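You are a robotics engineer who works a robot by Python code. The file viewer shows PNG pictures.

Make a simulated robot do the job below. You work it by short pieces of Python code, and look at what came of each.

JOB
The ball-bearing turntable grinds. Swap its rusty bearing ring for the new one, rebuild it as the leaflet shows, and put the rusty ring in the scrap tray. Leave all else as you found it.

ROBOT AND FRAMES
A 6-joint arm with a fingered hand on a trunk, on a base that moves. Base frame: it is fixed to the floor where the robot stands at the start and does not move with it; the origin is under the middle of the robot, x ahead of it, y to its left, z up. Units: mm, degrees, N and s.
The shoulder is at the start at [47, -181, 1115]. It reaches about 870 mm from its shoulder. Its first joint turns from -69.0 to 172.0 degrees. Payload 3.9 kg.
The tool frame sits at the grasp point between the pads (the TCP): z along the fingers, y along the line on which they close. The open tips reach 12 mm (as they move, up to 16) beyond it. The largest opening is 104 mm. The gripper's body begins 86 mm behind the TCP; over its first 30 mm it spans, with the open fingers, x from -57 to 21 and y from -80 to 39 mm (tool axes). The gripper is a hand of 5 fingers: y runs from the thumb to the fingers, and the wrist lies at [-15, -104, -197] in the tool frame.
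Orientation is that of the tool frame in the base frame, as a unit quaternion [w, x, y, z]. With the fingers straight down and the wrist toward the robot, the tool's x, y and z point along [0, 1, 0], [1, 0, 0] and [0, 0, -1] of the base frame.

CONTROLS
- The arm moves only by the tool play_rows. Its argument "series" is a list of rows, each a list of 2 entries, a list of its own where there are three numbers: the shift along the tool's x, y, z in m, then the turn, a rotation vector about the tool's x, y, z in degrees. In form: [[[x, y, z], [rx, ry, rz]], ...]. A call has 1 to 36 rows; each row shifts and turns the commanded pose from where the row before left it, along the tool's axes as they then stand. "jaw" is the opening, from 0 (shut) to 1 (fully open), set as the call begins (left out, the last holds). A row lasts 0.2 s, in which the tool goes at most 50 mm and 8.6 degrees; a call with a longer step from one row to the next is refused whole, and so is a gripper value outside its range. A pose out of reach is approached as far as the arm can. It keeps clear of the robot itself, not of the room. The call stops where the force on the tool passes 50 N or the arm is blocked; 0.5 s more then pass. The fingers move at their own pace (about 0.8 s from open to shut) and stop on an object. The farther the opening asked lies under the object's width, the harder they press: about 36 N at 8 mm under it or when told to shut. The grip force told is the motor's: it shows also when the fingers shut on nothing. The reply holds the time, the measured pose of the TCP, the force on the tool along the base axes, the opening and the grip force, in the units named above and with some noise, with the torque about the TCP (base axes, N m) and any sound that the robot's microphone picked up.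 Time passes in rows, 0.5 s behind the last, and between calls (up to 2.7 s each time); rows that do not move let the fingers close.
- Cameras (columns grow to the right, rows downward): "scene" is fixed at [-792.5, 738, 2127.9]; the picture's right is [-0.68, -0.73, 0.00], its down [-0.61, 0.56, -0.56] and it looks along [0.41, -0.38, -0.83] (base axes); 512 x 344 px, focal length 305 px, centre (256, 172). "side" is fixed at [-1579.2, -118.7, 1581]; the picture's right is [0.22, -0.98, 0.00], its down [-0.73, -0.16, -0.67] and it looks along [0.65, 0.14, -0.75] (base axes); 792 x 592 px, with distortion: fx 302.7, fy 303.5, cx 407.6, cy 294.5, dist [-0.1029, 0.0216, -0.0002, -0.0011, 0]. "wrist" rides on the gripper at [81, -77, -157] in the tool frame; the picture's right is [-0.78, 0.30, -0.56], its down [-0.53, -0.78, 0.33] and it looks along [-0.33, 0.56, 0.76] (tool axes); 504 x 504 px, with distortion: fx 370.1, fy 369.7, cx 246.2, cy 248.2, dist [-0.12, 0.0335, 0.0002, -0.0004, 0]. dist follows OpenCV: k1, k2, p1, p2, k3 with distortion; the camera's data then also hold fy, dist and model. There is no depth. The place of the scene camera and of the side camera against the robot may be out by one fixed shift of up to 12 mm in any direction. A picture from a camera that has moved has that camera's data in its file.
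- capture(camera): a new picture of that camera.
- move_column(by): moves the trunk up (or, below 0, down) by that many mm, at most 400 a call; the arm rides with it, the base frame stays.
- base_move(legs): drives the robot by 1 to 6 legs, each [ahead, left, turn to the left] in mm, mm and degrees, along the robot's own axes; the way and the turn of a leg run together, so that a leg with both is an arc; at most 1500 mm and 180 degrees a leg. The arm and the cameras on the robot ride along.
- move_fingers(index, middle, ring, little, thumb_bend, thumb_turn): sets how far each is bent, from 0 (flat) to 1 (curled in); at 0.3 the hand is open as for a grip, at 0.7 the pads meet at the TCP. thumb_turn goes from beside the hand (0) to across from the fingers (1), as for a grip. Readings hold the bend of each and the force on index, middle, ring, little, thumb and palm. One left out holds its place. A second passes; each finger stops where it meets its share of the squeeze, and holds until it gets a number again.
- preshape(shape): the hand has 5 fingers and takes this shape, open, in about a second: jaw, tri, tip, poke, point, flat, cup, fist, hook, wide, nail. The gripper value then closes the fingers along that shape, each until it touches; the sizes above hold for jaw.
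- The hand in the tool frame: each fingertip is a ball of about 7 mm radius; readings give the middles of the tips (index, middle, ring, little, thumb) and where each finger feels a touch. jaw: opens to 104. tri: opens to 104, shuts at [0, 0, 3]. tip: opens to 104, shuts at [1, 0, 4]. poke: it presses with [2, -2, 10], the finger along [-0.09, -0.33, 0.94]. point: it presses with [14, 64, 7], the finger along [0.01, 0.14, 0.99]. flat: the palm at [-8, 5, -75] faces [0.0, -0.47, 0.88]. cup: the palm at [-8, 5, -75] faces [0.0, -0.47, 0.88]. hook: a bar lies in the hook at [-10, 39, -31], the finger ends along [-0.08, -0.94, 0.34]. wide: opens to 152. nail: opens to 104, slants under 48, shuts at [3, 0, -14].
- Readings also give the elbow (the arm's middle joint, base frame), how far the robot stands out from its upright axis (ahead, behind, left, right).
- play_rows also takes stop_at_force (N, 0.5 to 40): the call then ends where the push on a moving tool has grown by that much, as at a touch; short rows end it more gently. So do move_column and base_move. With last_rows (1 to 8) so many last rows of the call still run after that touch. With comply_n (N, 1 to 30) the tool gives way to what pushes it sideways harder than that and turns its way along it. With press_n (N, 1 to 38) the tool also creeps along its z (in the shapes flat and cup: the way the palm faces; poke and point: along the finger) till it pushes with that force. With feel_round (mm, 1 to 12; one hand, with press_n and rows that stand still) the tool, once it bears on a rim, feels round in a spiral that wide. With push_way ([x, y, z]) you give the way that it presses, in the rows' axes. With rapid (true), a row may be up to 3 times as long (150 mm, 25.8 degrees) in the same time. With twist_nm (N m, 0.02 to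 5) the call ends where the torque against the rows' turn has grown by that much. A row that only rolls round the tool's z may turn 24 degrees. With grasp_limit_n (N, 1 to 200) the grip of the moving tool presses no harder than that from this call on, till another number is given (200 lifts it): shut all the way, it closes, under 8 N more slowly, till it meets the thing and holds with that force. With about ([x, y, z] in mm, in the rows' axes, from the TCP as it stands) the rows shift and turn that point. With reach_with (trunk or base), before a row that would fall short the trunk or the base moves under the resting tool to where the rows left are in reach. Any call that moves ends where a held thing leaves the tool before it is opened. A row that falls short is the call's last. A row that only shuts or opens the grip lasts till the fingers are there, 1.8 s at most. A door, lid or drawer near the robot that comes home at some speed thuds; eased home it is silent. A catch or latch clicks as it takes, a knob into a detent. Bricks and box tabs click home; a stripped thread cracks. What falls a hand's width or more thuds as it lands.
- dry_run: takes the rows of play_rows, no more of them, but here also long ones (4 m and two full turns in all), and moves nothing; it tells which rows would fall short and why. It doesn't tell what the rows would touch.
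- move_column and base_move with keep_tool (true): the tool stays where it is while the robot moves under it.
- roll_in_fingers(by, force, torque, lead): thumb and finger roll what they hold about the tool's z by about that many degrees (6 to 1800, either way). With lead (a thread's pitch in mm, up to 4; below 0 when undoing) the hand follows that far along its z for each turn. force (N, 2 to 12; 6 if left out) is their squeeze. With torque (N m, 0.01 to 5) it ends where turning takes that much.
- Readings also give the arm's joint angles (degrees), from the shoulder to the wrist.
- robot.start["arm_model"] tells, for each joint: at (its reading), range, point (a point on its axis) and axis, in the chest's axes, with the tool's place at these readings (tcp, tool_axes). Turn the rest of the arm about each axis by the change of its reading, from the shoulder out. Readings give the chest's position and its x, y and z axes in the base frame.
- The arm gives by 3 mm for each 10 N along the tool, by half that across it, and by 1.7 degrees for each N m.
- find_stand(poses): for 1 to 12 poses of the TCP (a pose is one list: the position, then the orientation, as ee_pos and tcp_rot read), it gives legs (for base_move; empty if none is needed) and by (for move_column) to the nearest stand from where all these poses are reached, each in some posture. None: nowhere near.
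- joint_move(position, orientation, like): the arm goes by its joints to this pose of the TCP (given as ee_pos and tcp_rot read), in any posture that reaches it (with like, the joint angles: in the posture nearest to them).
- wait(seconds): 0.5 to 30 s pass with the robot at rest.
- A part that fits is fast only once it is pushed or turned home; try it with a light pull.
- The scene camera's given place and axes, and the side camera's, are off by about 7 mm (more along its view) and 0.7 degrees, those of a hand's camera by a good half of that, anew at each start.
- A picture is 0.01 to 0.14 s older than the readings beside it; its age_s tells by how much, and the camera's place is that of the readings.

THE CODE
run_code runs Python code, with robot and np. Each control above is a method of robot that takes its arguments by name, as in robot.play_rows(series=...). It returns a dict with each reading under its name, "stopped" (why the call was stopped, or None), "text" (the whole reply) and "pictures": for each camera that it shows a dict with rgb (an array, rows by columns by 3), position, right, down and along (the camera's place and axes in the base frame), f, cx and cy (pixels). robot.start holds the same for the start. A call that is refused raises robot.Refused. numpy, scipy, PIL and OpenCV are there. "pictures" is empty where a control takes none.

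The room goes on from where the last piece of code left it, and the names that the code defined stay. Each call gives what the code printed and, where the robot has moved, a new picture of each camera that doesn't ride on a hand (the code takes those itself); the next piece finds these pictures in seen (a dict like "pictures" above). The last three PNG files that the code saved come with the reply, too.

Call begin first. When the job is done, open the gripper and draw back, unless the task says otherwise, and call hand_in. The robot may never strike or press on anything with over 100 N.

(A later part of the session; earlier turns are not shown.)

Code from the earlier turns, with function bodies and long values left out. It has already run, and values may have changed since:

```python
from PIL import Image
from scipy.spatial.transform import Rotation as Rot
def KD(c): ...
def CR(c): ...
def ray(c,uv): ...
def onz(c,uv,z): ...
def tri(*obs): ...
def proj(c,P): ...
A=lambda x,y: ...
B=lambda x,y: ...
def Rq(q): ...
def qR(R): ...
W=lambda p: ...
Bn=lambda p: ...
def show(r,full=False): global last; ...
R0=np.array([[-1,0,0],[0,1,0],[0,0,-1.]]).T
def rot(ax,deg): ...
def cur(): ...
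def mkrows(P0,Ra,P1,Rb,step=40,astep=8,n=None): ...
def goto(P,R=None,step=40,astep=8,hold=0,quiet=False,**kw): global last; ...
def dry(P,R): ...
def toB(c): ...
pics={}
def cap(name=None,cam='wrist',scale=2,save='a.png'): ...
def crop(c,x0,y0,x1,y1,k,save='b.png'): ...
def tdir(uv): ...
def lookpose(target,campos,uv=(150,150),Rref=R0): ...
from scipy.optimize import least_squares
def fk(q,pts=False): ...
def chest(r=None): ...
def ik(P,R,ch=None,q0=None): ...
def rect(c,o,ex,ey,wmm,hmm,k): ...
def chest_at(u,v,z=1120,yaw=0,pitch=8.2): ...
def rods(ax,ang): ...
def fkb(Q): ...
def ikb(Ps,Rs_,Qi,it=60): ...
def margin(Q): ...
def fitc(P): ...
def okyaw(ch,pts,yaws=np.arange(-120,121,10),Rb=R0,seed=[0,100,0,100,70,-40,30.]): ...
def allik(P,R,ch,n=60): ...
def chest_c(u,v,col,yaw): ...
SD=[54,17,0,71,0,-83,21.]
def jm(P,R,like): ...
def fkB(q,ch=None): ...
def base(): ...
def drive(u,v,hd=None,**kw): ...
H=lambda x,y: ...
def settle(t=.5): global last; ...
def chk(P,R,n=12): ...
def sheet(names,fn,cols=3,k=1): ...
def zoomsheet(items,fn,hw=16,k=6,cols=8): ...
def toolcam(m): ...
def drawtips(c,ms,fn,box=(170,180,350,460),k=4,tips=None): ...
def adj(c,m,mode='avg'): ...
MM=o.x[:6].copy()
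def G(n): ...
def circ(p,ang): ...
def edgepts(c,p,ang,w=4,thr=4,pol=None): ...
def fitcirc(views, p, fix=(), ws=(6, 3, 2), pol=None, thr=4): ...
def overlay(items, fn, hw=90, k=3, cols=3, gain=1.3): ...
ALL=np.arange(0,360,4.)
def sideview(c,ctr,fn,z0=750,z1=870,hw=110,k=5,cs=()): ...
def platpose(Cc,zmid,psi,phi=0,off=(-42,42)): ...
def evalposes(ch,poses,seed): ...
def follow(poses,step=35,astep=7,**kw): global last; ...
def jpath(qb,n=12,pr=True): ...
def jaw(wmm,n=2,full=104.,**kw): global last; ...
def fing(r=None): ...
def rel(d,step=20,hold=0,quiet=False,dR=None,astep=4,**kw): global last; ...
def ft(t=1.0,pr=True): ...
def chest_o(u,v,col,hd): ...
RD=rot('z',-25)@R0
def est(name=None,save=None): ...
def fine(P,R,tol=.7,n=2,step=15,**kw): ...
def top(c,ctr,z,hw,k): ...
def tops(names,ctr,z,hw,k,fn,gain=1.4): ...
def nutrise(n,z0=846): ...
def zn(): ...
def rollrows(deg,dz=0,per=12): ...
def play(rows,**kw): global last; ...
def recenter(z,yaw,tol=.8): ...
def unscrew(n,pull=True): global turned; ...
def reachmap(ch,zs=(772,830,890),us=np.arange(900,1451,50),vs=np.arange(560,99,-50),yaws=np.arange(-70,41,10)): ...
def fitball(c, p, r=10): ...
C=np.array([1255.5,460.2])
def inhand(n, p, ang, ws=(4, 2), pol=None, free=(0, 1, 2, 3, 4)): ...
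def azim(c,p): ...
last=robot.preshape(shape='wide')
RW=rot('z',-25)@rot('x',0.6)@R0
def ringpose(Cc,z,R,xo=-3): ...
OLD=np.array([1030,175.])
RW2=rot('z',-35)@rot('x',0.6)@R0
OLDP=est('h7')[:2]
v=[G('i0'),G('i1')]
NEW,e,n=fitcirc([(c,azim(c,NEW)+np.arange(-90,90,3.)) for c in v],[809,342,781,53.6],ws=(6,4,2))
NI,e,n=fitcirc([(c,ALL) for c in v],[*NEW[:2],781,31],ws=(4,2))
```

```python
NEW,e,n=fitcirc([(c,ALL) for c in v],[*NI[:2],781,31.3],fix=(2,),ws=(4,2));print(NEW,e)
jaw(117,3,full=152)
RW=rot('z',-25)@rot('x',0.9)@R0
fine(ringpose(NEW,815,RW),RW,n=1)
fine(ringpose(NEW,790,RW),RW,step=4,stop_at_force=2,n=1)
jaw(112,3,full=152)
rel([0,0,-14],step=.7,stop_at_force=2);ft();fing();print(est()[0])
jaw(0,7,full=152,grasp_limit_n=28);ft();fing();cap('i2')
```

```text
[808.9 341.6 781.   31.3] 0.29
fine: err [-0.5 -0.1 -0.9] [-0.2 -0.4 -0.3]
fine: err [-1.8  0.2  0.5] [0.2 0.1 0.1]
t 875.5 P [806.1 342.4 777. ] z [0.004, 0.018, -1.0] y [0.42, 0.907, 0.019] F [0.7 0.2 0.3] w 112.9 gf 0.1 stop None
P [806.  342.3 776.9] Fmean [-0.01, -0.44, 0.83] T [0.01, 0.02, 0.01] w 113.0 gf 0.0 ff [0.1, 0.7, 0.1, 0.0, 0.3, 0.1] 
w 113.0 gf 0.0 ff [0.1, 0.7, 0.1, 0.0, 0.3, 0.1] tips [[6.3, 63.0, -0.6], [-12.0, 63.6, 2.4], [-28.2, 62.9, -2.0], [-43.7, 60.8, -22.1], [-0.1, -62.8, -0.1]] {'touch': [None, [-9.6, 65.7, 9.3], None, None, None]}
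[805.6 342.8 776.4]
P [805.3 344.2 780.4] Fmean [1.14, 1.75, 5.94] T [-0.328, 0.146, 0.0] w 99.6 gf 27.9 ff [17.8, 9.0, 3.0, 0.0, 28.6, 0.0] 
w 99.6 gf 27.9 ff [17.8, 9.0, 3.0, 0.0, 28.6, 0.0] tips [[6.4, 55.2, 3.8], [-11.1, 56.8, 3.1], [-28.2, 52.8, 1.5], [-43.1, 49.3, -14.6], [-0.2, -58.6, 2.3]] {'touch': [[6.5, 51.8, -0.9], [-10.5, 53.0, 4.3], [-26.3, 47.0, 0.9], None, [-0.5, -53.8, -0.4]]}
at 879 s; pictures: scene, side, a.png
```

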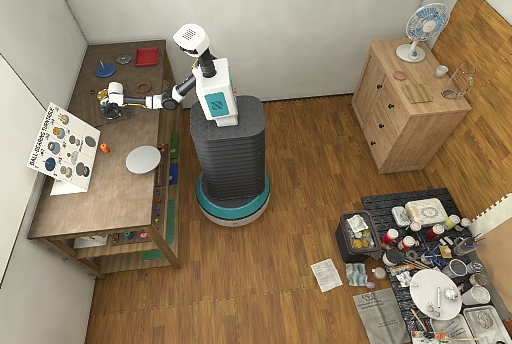

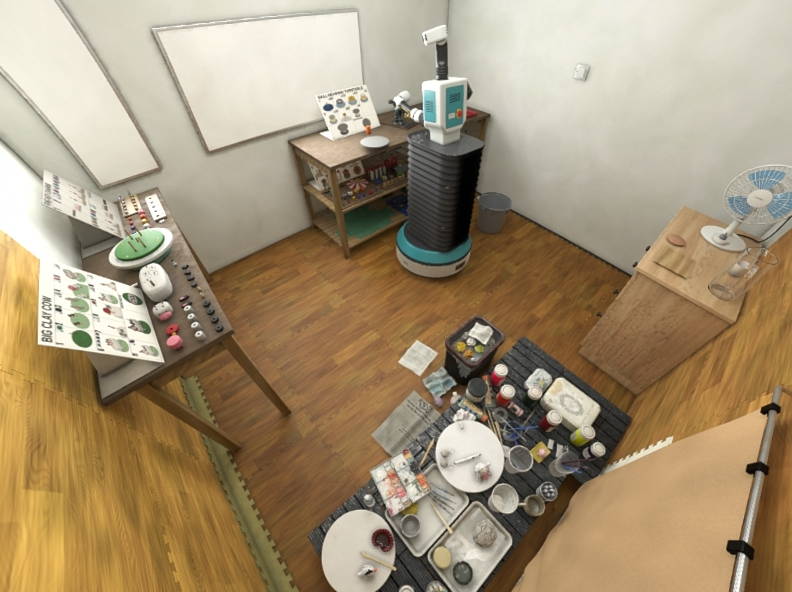

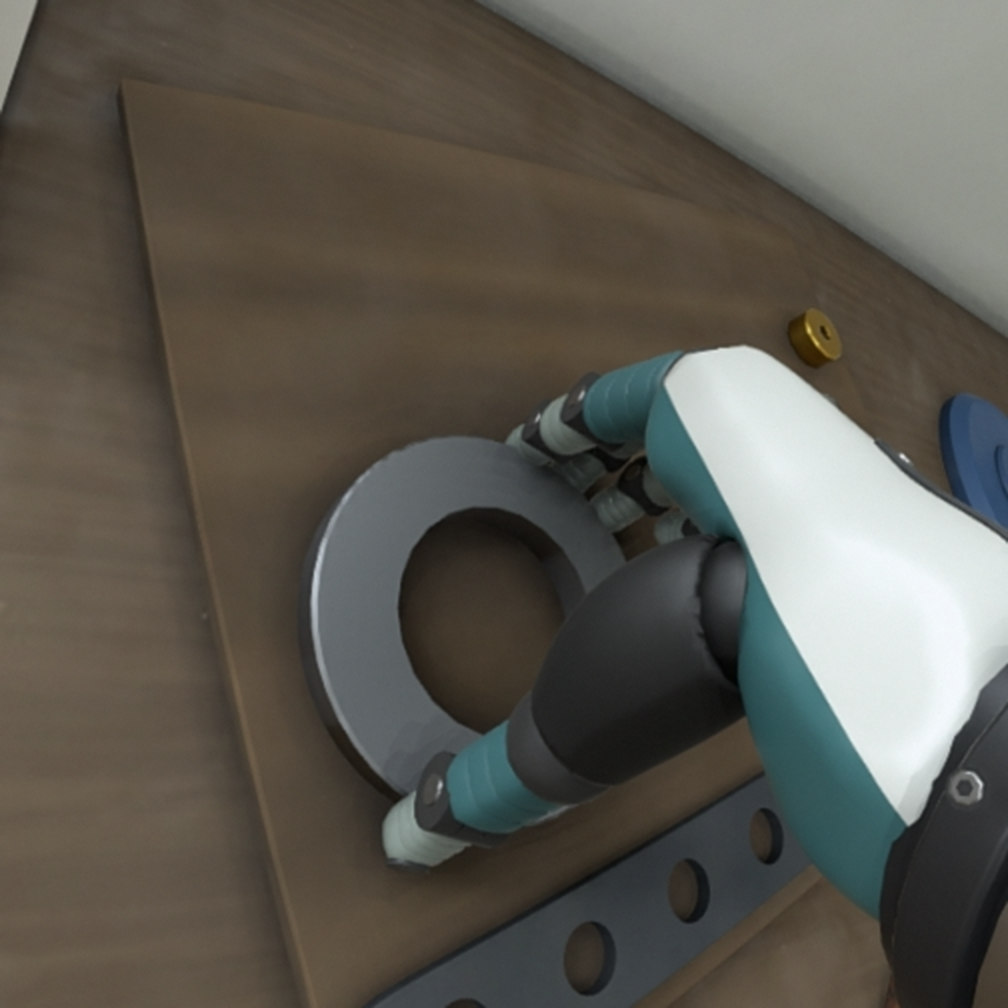

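```python
rel([0,0,12],step=2,quiet=True);ft(.5);fing();cap('i3',save=None)
def ringinhand(n,p=(-3,0,0,0,0)):
    # inner and outer top edges together
    c=toolcam(MM);c['rgb']=pics[n]['rgb'];x=np.array(p,float)
    def cam(x):
        Rm=Rot.from_rotvec(np.radians([x[3],x[4],0])).as_matrix();cc=dict(c);cc['position']=Rm.T@(c['position']-x[:3])
        for k in('right','down','along'): cc[k]=Rm.T@c[k]
        return cc
    sets=[(31.3,np.arange(-60,175,3.),(1,1,1)),(53.2,np.r_[np.arange(30,78,2.),np.arange(125,158,2.)],(-1,-1,-1))]
    for w in(5,3,2):
        E=[(r,edgepts(cam(x),np.array([0,0,0,r]),np.radians(a_),w,6,pol)) for r,a_,pol in sets]
        f=lambda q:np.concatenate([((proj(cam(q),circ([0,0,0,r],e[:,0]))-e[:,1:3])*e[:,3:5]).sum(1) for r,e in E])
        o=least_squares(f,x,loss='cauchy',f_scale=.4);x=o.x
    return x,round(float(np.median(np.abs(o.fun))),2),len(o.fun),cam(x)
print(ringinhand('i2')[:3]);print(ringinhand('i3')[:3])
rel([0,0,85],step=12,quiet=True)
goto([930,290,880],RW,step=20,quiet=True)
drive(755,-285,5,stop_at_force=10)
ft(.5);fing();cap('i4',save=None);x,e,n,cc=ringinhand('i4');print(x,e,n)
overlay([(cc,[[0,0,0,31.3],[0,0,0,53.2]],[0,0,0])],'a.png',hw=120,k=3)
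```

```text
P [805.5 342.5 787.5] Fmean [-0.51, -0.04, -1.54] T [0.038, 0.015, 0.0] w 99.5 gf 27.9 ff [17.2, 8.1, 2.9, 0.1, 26.3, 0.0] 
w 99.5 gf 27.9 ff [17.2, 8.1, 2.9, 0.1, 26.3, 0.0] tips [[6.4, 55.2, 3.8], [-11.0, 56.9, 3.7], [-28.0, 52.9, 0.8], [-43.1, 49.3, -14.6], [0.5, -59.3, 2.6]] {'touch': [[5.4, 51.6, -0.9], [-9.7, 52.2, 3.4], [-26.1, 46.9, 1.0], None, [2.0, -54.1, 1.3]]}
(array([-4.6,  2.7,  2.1, -0.2, -1.1]), 0.18, 93)
(array([-3.3,  1.3,  1.4, -0.6,  0.7]), 0.19, 92)
t 884.4 P [805.9 343.3 875.4] z [0.003, 0.01, -1.0] y [0.421, 0.907, 0.011] F [0.2 0.5 0.3] w 18.7 gf 0.0 stop stopped in row 8: the held thing left the tool; the commanded pose is now the measured one
t 885.1 P [805.6 343.5 875.5] z [0.003, 0.01, -1.0] y [0.421, 0.907, 0.011] F [0.3 1.1 0.5] w 0.5 gf 0.2 stop stopped in row 1: the held thing left the tool; the commanded pose is now the measured one
t 890.9 P [941.7 431.2 875.1] z [0.001, 0.01, -1.0] y [0.334, 0.942, 0.01] F [-0.8 -0.4 -0.2] w 0.0 gf 27.9 stop None
base [ 748.7 -283.6    5.2]
P [942.2 431.1 875. ] Fmean [-0.17, -0.35, -0.08] T [0.013, 0.034, 0.02] w 0.0 gf 28.1 ff [0.0, 0.1, 0.0, 0.0, 0.0, 0.0] 
w 0.0 gf 28.1 ff [0.0, 0.1, 0.0, 0.0, 0.0, 0.0] tips [[5.2, 4.1, 5.1], [-10.3, 4.9, 3.5], [-27.3, 3.9, 0.7], [-42.4, 4.6, -12.2], [-2.5, 1.3, 0.6]] {}
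Traceback (most recent call last):
  File "code90", line 20, in <module>
    ft(.5);fing();cap('i4',save=None);x,e,n,cc=ringinhand('i4');print(x,e,n)
                                               ~~~~~~~~~~^^^^^^
  File "code90", line 14, in ringinhand
    o=least_squares(f,x,loss='cauchy',f_scale=.4);x=o.x
  File "code90", line 13, in <lambda>
    f=lambda q:np.concatenate([((proj(cam(q),circ([0,0,0,r],e[:,0]))-e[:,1:3])*e[:,3:5]).sum(1) for r,e in E])
                                 ~~~~^^^^^^^^^^^^^^^^^^^^^^^^^^^^^^^
  File "code2", line 25, in proj
    return cv2.projectPoints(Q,np.zeros(3),np.zeros(3),K,D)[0][:,0,:]
           ~~~~~~~~~~~~~~~~~~~~~~~~~~~~~~~~~~~~~~~~~~~~~~~~~~~^^^^^^^
TypeError: 'NoneType' object is not subscriptable
at 891 s; pictures: scene, side
```

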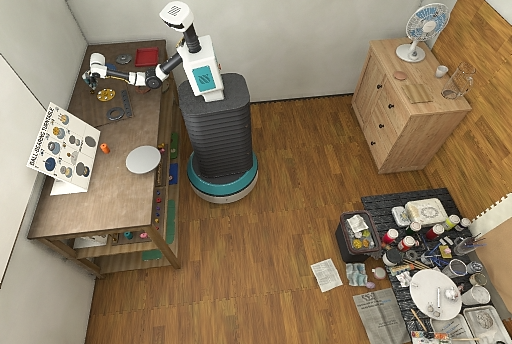

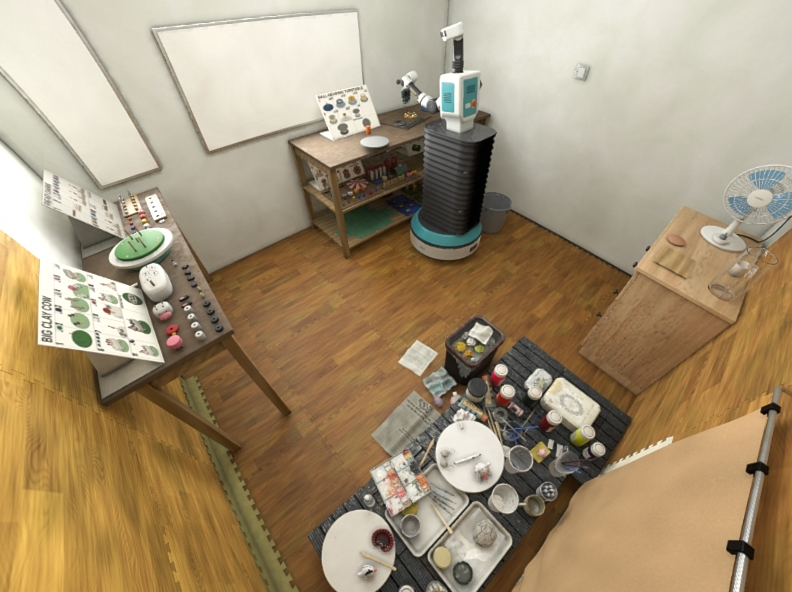

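```python
last=robot.preshape(shape='jaw');jaw(104,2,grasp_limit_n=200)
print(chk([900,330,900],rot('z',20)@R0))
goto([900,330,900],rot('z',20)@R0,step=25,astep=6);settle();cap('j0')
Image.fromarray(np.hstack([np.array(Image.fromarray(pics[n]['rgb'][190:450,130:340]).resize((630,780),Image.LANCZOS)) for n in('i2','i3')])).save('b.png')
```

```text
(array([  46. ,    1.2,    0. ,  100.1,   10.3, -102.7,   -9.6]), array([ 0. , 12.3, 90.6]), array([910.7,   3.2, 894.6]))
t 895.5 P [898.  330.1 900.7] z [0.004, 0.005, -1.0] y [-0.345, 0.939, 0.003] F [ 0.1  0.3 -0.2] w 97.6 gf 0.1 stop None
at 896 s; pictures: scene, side, a.png, b.png
```

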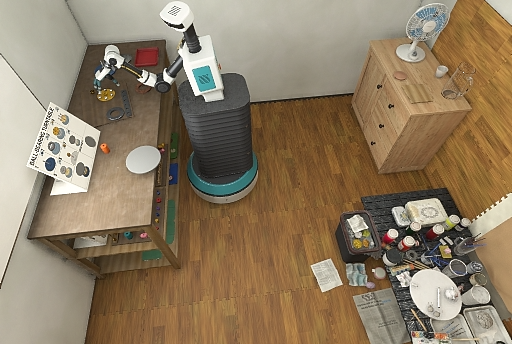

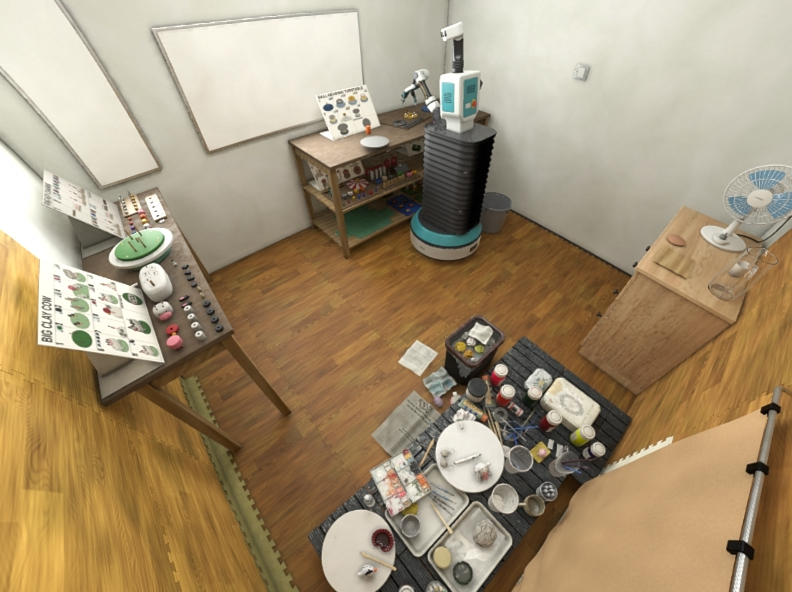

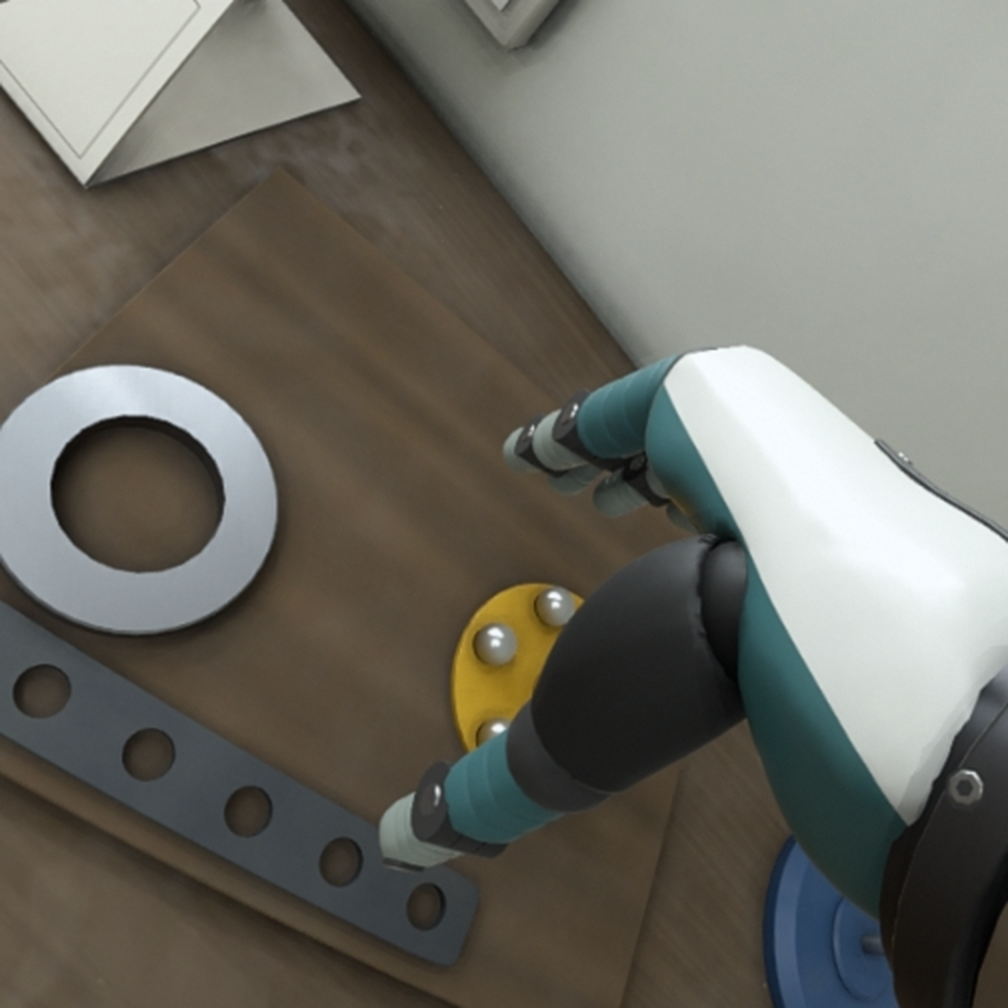

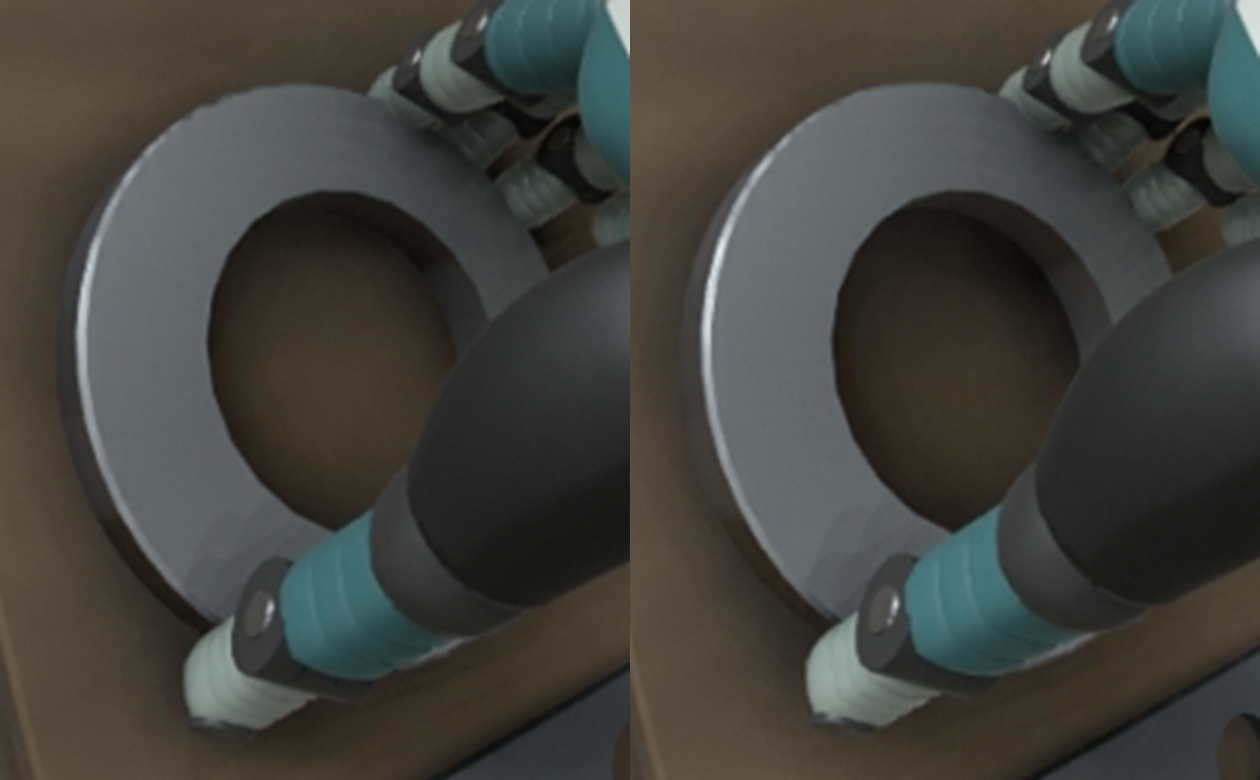

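```python
c=G('j0');p0=onz(c,H(138,494),781)
NEW,e,n=fitcirc([(c,ALL)],[*p0[:2],781,31.3],fix=(2,),ws=(5,3,2));print(NEW,e)
print('holes',[onz(c,H(*e),774) for e in[(42,691),(149,754),(248,811),(340,861),(426,906)]],'strip edge',onz(c,H(0,600),774),onz(c,H(465,870),774))
print('yaw -120..120')
for st in [base(),(780,-229,5),(780,-229,10),(760,-232,10)]:
  for col in (18,50):
    ch=chest_o(st[0],st[1],col,st[2])
    print(np.round(st),col,okyaw(ch,[[*NEW[:2],z] for z in(778,800)],seed=SD),okyaw(ch,[[*C,z] for z in(785,875)],seed=SD),np.round(evalposes(ch,[([*NEW[:2],778],RD)],SD)[1:]))
```

```text
[800.7 323.3 781.   31.4] 0.07
holes [array([835.6, 253.8, 774. ]), array([876., 265., 774.]), array([916. , 275.7, 774. ]), array([955.9, 286.8, 774. ]), array([996.4, 298. , 774. ])] strip edge [802.7 263.  774. ] [1001.7  319.7  774. ]
yaw -120..120
[ 749. -284.    5.] 18 .............##########.. ......................... [ 16.   0. 102. 880.]
[ 749. -284.    5.] 50 ............############. ......................... [  0.   0.  98. 911.]
[ 780 -229    5] 18 ................#####.... ......#######............ [118.   0.  98. 857.]
[ 780 -229    5] 50 ................#######.. .......#####............. [ 95.   0.  95. 889.]
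[ 780 -229   10] 18 ..............#######.... .....#########........... [ 60.   0.  98. 856.]
[ 780 -229   10] 50 ..............#########.. ......#######............ [ 41.   0.  97. 887.]
[ 760 -232   10] 18 .............########.... ......#######............ [ 30.   0.  98. 856.]
[ 760 -232   10] 50 .............##########.. .......####.............. [ 12.   0.  97. 887.]
at 896 s; pictures: none, as the robot has not moved
```

```python
class Halt(Exception): pass
def must(r=None):
    if last['stopped']: raise Halt(last['stopped'])
NEW=np.array([801.5,323.0]);MID=np.array([868,462.])
RW3=rot('z',-45)@rot('x',0.9)@R0
for st in[(620,-290,5),(580,-290,5)]:
    ch=chest_o(st[0],st[1],18,st[2]);print(st,np.round(evalposes(ch,[([*NEW,z],RW3) for z in(778,830)],SD)[1:]),np.round(evalposes(ch,[([*MID,z],RW) for z in(778,830)],SD)[1:]))
goto([950,350,880],RD,step=25,astep=6,quiet=True)
drive(590,-295,5);must()
last=robot.preshape(shape='wide');jaw(119,3,full=152)
goto([830,290,850],RW3,step=25,astep=6,quiet=True);settle(.8);c=G(cap('j1',save=None))
x,e,n=fitcirc([(c,ALL)],[*NEW,781,31.3],fix=(2,),ws=(5,3,2));print(x,e);NEW=x[:2]
fine(ringpose(NEW,800,RW3,-2),RW3,n=1);must()
fine(ringpose(NEW,788,RW3,-2),RW3,step=4,stop_at_force=2,n=2);must()
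jaw(111,3,full=152)
rel([0,0,-12],step=.7,stop_at_force=1.5);ft();fing();print(est()[0])
jaw(0,7,full=152,grasp_limit_n=13);ft();fing();cap('j2');print(ringinhand('j2')[:3])
```

```text
(620, -290, 5) [  0.  12. 109. 866.] [  0.  26.  58. 963.]
(580, -290, 5) [  0.  18. 109. 861.] [  0.  30.  54. 968.]
t 902.0 P [797.1 338.2 876.8] z [-0.004, 0.002, -1.0] y [0.423, 0.906, -0.0] F [-0.2 -0.3 -0.9] w 97.6 gf 0.1 stop None
base [ 594.5 -301.6    5.2]
[800.3 322.4 781.   31.4] 0.08
fine: err [-0.3  0.2 -0.2] [ 0.1 -0.1  0.2]
fine: err [ 0.4 -0.5  0.6] [ 0.4 -0.1  0.2]
t 919.6 P [800.3 323.9 776.2] z [0.008, 0.019, -1.0] y [0.704, 0.71, 0.019] F [-0.3  0.1  1.6] w 111.8 gf 0.0 stop None
P [799.  324.5 778. ] Fmean [-0.45, -0.59, 2.16] T [-0.059, 0.031, -0.02] w 110.4 gf 6.9 ff [2.3, 1.3, 0.0, 0.1, 5.3, 0.0] 
w 110.4 gf 6.9 ff [2.3, 1.3, 0.0, 0.1, 5.3, 0.0] tips [[6.0, 60.1, 0.5], [-10.8, 60.6, 1.6], [-28.9, 63.2, -2.8], [-43.1, 58.3, -19.5], [-0.1, -58.6, 1.1]] {'touch': [[6.1, 54.4, -2.3], [-10.5, 62.8, 8.6], None, None, [1.1, -55.3, 1.7]]}
[798.9 324.6 777.2]
P [801.1 324.3 780.1] Fmean [1.39, 0.98, 6.31] T [-0.167, 0.163, 0.06] w 99.6 gf 13.0 ff [8.5, 4.4, 1.8, 0.0, 14.0, 0.0] 
w 99.6 gf 13.0 ff [8.5, 4.4, 1.8, 0.0, 14.0, 0.0] tips [[5.8, 58.8, 1.8], [-10.6, 59.3, 4.2], [-27.8, 53.9, 1.1], [-43.2, 51.4, -15.4], [-0.4, -59.0, 1.5]] {'touch': [[5.9, 53.9, -0.2], [-10.4, 54.1, 3.9], [-25.4, 49.6, -0.5], None, [0.8, -52.4, -2.6]]}
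(array([-2.4,  4.5,  2.5,  0.8, -1.6]), 0.18, 95)
at 923 s; pictures: scene, side, a.png
```

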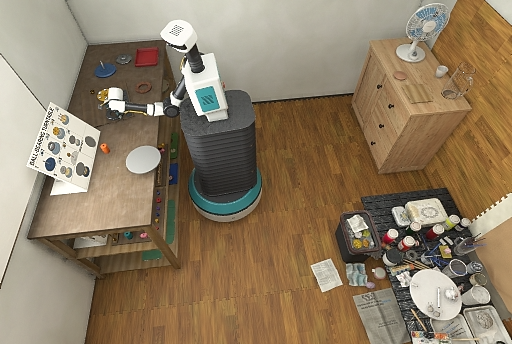

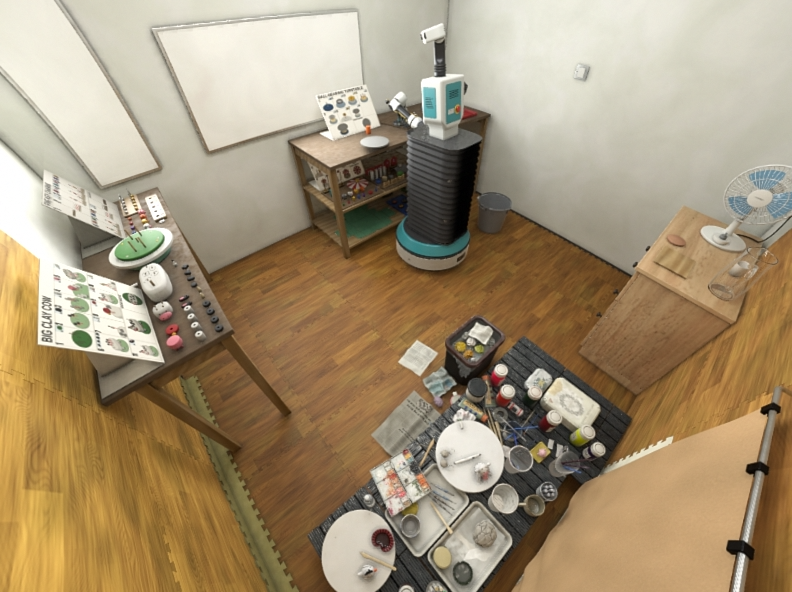

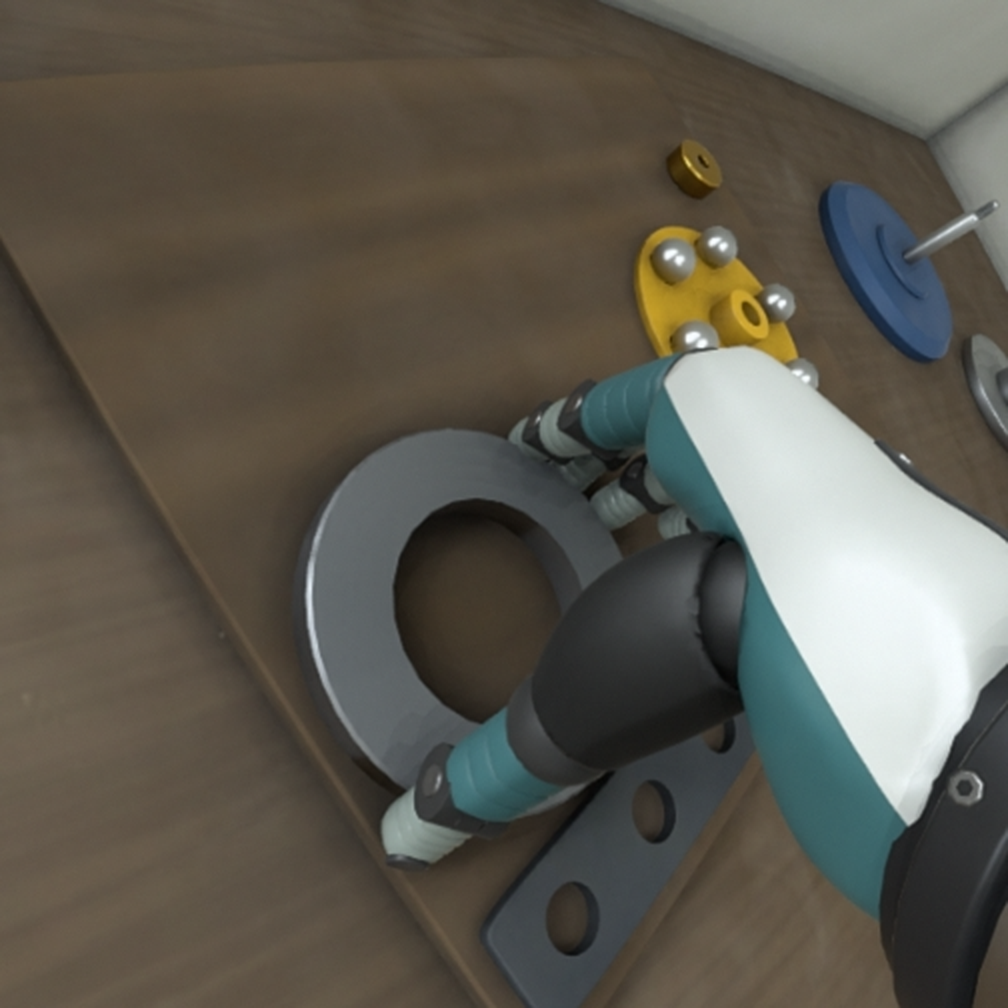

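```python
rel([0,0,10],step=1.5,quiet=True);must()
for i in range(5):
    ft(3);c=cap('j3_%d'%i,save=None);x,e,n,cc=ringinhand('j3_%d'%i);print(x.round(2).tolist(),proj(cc,[0,0,0])[0].round(2).tolist(),last['touch'])
```

```text
P [799.7 323.1 786.1] Fmean [0.07, 0.05, -1.79] T [-0.008, -0.006, -0.01] w 102.5 gf 13.3 ff [8.2, 4.4, 1.0, 0.0, 12.6, 0.0] 
[-2.39, 4.68, 3.37, 0.62, -2.81] [247.58, 302.94] [[5.9, 53.9, 1.2], [-10.4, 53.9, 2.4], [-25.3, 49.0, 0.7], None, [0.9, -51.8, -0.6]]
P [799.7 323.1 786. ] Fmean [0.11, 0.03, -1.71] T [0.008, 0.006, -0.01] w 102.5 gf 12.8 ff [8.0, 4.6, 0.7, 0.1, 12.3, 0.0] 
[-2.17, 4.57, 2.93, 0.16, -1.7] [247.65, 302.75] [[5.8, 53.9, 0.3], [-10.1, 53.9, 2.8], [-24.8, 49.2, 1.0], None, [1.3, -51.8, -0.8]]
P [799.7 323.1 786. ] Fmean [0.11, -0.1, -1.87] T [0.036, 0.001, 0.02] w 101.1 gf 12.9 ff [7.9, 4.4, 0.8, 0.0, 11.9, 0.0] 
[-2.4, 4.37, 2.87, 0.13, -1.87] [247.93, 303.25] [[5.9, 53.6, 0.4], [-10.0, 53.8, 3.0], [-25.5, 49.9, 0.3], None, [0.3, -51.9, -0.6]]
P [799.7 323.1 786. ] Fmean [0.01, 0.12, -2.03] T [-0.026, 0.018, 0.01] w 101.1 gf 12.5 ff [7.7, 4.5, 0.6, 0.1, 11.9, 0.0] 
[-2.38, 4.34, 2.82, 0.16, -1.85] [247.93, 303.26] [[6.2, 53.9, 0.2], [-10.2, 53.3, 2.2], [-25.1, 49.6, 1.2], None, [0.5, -51.5, 0.2]]
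P [799.7 323.1 786.1] Fmean [-0.03, -0.11, -1.78] T [-0.016, -0.012, 0.01] w 101.9 gf 13.6 ff [7.6, 4.4, 0.6, 0.0, 11.6, 0.0] 
[-2.16, 4.26, 2.67, 0.29, -1.73] [247.72, 303.13] [[6.1, 54.4, -0.1], [-10.7, 53.4, 2.9], [-24.9, 49.1, 0.6], None, [1.2, -51.8, -0.4]]
at 940 s; pictures: scene, side
```

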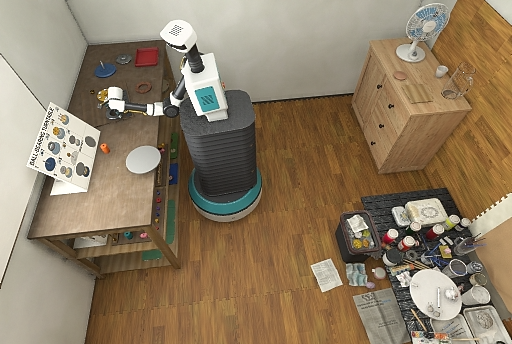

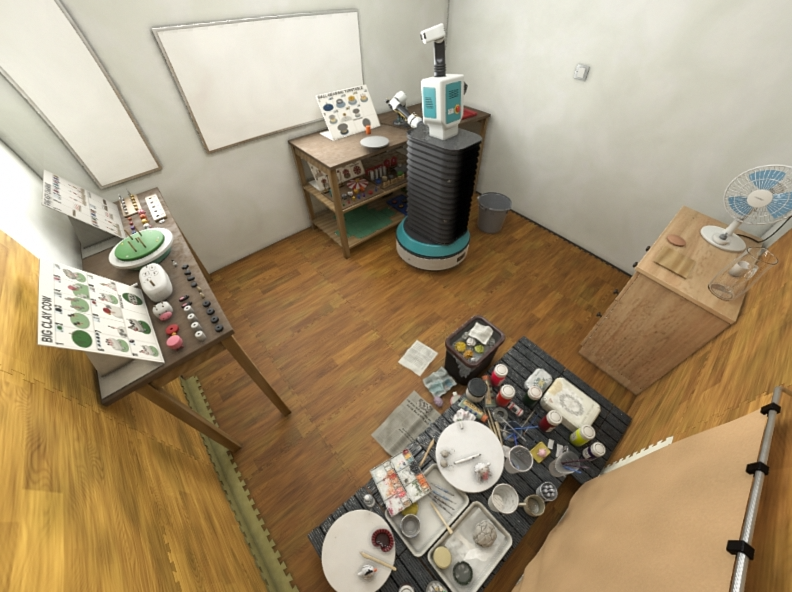

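```python
def ringchk(nm):
    settle();cap(nm,save=None);x,e,n,cc=ringinhand(nm);print(x.round(1).tolist(),proj(cc,[0,0,0])[0].round(2).tolist(),last['finger forces'],last['touch']);return x
rel([0,0,6],step=2,quiet=True);must()
goto([830,390,794],rot('z',-35)@rot('x',.9)@R0,step=6,astep=1.5);must();ringchk('j4')
goto([*MID,794],RW,step=6,astep=1.5);must();ringchk('j5')
rel([0,0,-18],step=1,stop_at_force=2.5);ft();cap('j6')
```

```text
t 944.1 P [829.4 390.9 792.2] z [0.008, 0.016, -1.0] y [0.578, 0.816, 0.018] F [-0.3 -0.1 -2.1] w 103.7 gf 12.9 stop None
[-1.8, 3.5, 1.9, 0.9, -1.7] [247.67, 303.71] [6.7, 4.8, 0.8, 0.1, 11.4, 0.0] [[6.3, 53.8, 0.4], [-9.6, 52.9, 3.4], [-24.4, 48.6, 1.8], None, [1.3, -52.0, -0.4]]
t 947.7 P [867.7 461.9 793.9] z [0.005, 0.009, -1.0] y [0.421, 0.907, 0.01] F [ 0.3 -0.4 -1.9] w 103.7 gf 12.5 stop None
[-1.8, 3.6, 2.2, 0.7, -2.0] [247.3, 303.68] [6.5, 4.8, 0.7, 0.0, 11.2, 0.1] [[5.6, 53.7, -0.8], [-9.8, 53.2, 3.0], [-24.7, 48.9, 1.9], None, [0.8, -51.4, -0.2]]
t 952.1 P [867.5 460.8 781.7] z [0.003, 0.006, -1.0] y [0.421, 0.907, 0.007] F [-0.2 -0.6 -1.5] w 103.8 gf 12.9 stop stopped in row 17: the force on the tool changed by as much as was asked; the commanded pose now lies on the row's line, as far along as the tool got
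P [867.9 460.9 781.9] Fmean [-0.59, 0.02, -0.88] T [-0.063, 0.053, -0.01] w 103.8 gf 13.0 ff [6.5, 4.7, 0.6, 0.1, 11.4, 0.0]
at 953 s; pictures: scene, side, a.png
```

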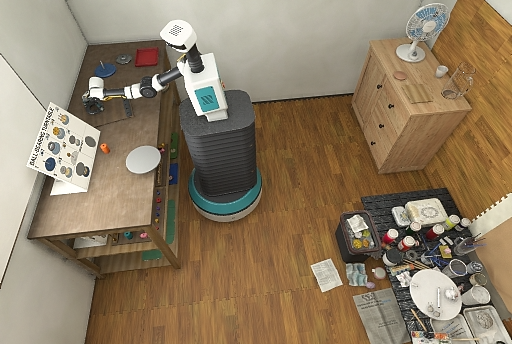

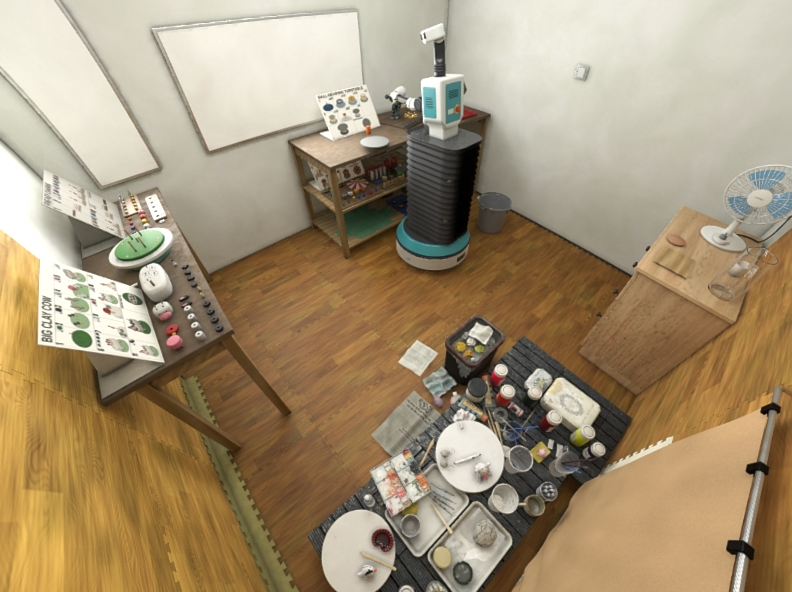

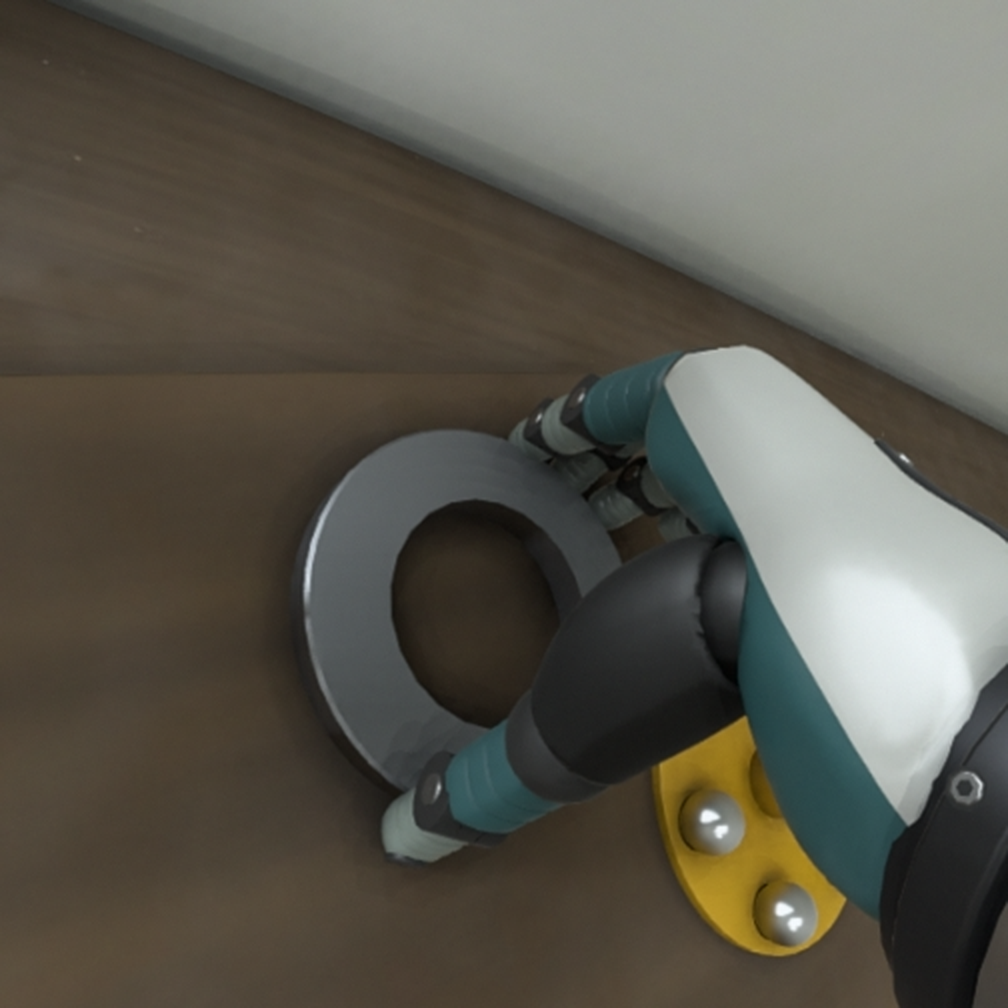

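```python
jaw(120,5,full=152,grasp_limit_n=200);ft(.5);rel([0,0,25],step=6,stop_at_force=3);must()
goto([850,380,880],RD,step=25,quiet=True)
drive(755,-285,5);must();drive(781,-229,stop_at_force=10);must()
RT=lambda y:rot('z',y)@rot('x',.9)@R0
way=[([868,462,780],RT(-20)),([868,462,805],RT(-20)),([865,390,815],RT(-5)),([900,315,825],RT(10)),([990,285,830],RT(0)),([1100,300,835],RT(-15)),([1170,350,850],RT(-25)),([1200,390,875],RT(-25)),([*C,875],RT(-25)),([*C,786],RT(-25))]
for col in(18,45):
    ch=chest_o(*base()[:2],col,base()[2]);print(col)
    for P,R in way: print('  ',P,np.round(evalposes(ch,[(P,R)],SD)[1:]))
```

```text
P [867.5 460.7 781.6] Fmean [0.24, -0.4, -0.23] T [0.016, 0.012, -0.02] w 121.4 gf 0.1 ff [0.1, 0.1, 0.1, 0.1, 0.0, 0.1] 
t 956.9 P [868.2 461.1 806.4] z [0.007, 0.011, -1.0] y [0.42, 0.907, 0.013] F [0.3 0.1 0.3] w 121.4 gf 0.1 stop None
t 960.4 P [1012.   399.1  880.1] z [0.0, 0.0, -1.0] y [0.421, 0.907, 0.0] F [0.5 0.3 0.3] w 121.5 gf 0.0 stop None
base [ 753.2 -283.3    5.4]
t 962.6 P [1040.6  453.2  880.7] z [0.0, 0.0, -1.0] y [0.419, 0.908, 0.0] F [ 0.  -0.2 -0.3] w 121.5 gf 0.0 stop None
base [ 779.9 -230.     5.5]
18
   [868, 462, 780] [  0.  10.  93. 911.]
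   [868, 462, 805] [  0.   9.  96. 917.]
   [865, 390, 815] [  0.   7. 103. 875.]
   [900, 315, 825] [  0.  12.  82. 841.]
   [990, 285, 830] [  0.  17.  65. 824.]
   [1100, 300, 835] [  0.  23.  60. 861.]
   [1170, 350, 850] [  0.  26.  73. 891.]
   [1200, 390, 875] [  0.  27.  81. 917.]
   [np.float64(1255.5), np.float64(460.2), 875] [  0.  41.  66. 980.]
   [np.float64(1255.5), np.float64(460.2), 786] [  0.  46.  58. 958.]
45
   [868, 462, 780] [  0.  10.  86. 939.]
   [868, 462, 805] [  0.  10.  90. 943.]
   [865, 390, 815] [  0.   8. 103. 899.]
   [900, 315, 825] [  0.  13.  87. 864.]
   [990, 285, 830] [  0.  22.  73. 848.]
   [1100, 300, 835] [  0.  27.  68. 881.]
   [1170, 350, 850] [  0.  30.  80. 911.]
   [1200, 390, 875] [  0.  32.  86. 938.]
   [np.float64(1255.5), np.float64(460.2), 875] [   0.   46.   62. 1005.]
   [np.float64(1255.5), np.float64(460.2), 786] [  0.  38.  46. 993.]
at 963 s; pictures: scene, side
```

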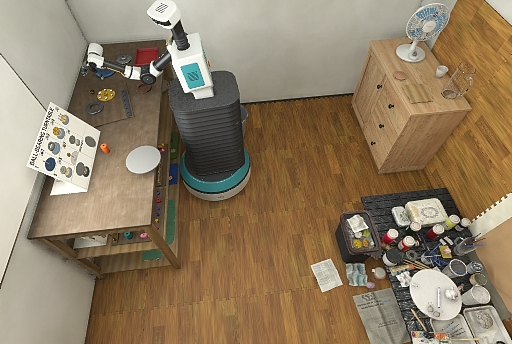

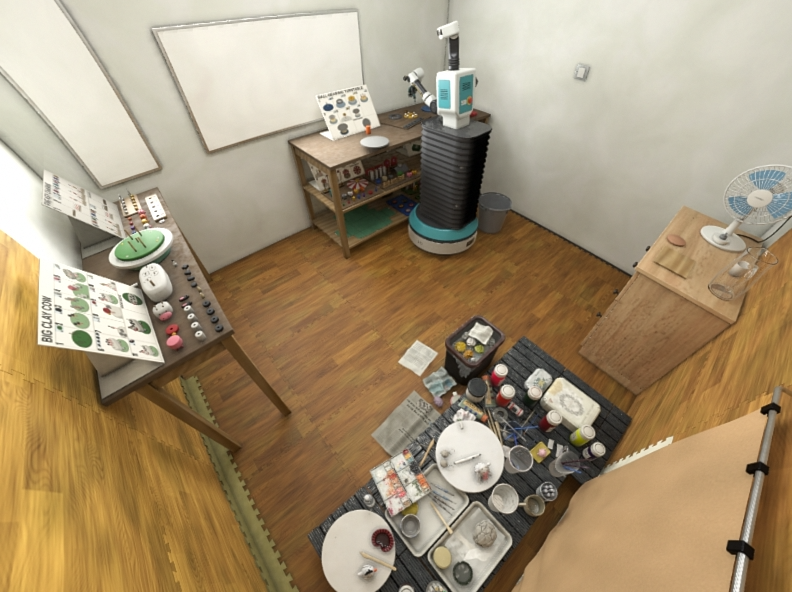

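```python
show(robot.move_column(by=27))
goto([1245,395,880],RD,step=30,quiet=True);settle(.8);cap('l0',save=None)
goto([1255,400,875],rot('z',-55)@R0,step=30,astep=6,quiet=True);settle(.8);cap('l1',save=None)
v=[G('l0'),G('l1')]
bo,e,n=fitcirc([(c,azim(c,C)+np.arange(-80,80,3.)) for c in v],[*C,768,74],pol=(1,0,-1));print('base rim',bo,e)
overlay([(c,[[*C,779,30],[*C,775.5,30],[*C,847,3],[*C,775.5,65]],[*C,800]) for c in v],'a.png',hw=80,k=4,gain=1.8)
follow([(P,R) for P,R in way[7:1:-1]],step=25,astep=6,stop_at_force=5);must()
goto([885,410,850],RT(-15),step=20);settle(.8);c=G(cap('l2',save=None))
x,e,n=fitcirc([(c,ALL)],[870,464,781,31.3],fix=(2,),ws=(6,3,2));print(x,e);NEW=x[:2]
```

```text
t 963.7 P [1039.5  452.7  908.4] z [-0.002, -0.002, -1.0] y [0.419, 0.908, -0.003] F [-1.1  0.8 -0.1] w 121.5 gf 0.1 stop None
base rim [1257.2  460.7  762.7   75.7] 0.06
t 985.3 P [906.  309.8 826.2] z [-0.001, 0.013, -1.0] y [-0.164, 0.986, 0.013] F [0.4 0.1 0.7] w 121.5 gf 0.1 stop None
t 987.0 P [884.1 412.  850. ] z [0.003, 0.017, -1.0] y [0.257, 0.966, 0.017] F [-0.3  0.2 -0.3] w 121.5 gf 0.0 stop None
[869.4 461.4 781.   31.2] 0.08
at 988 s; pictures: scene, side, a.png
```

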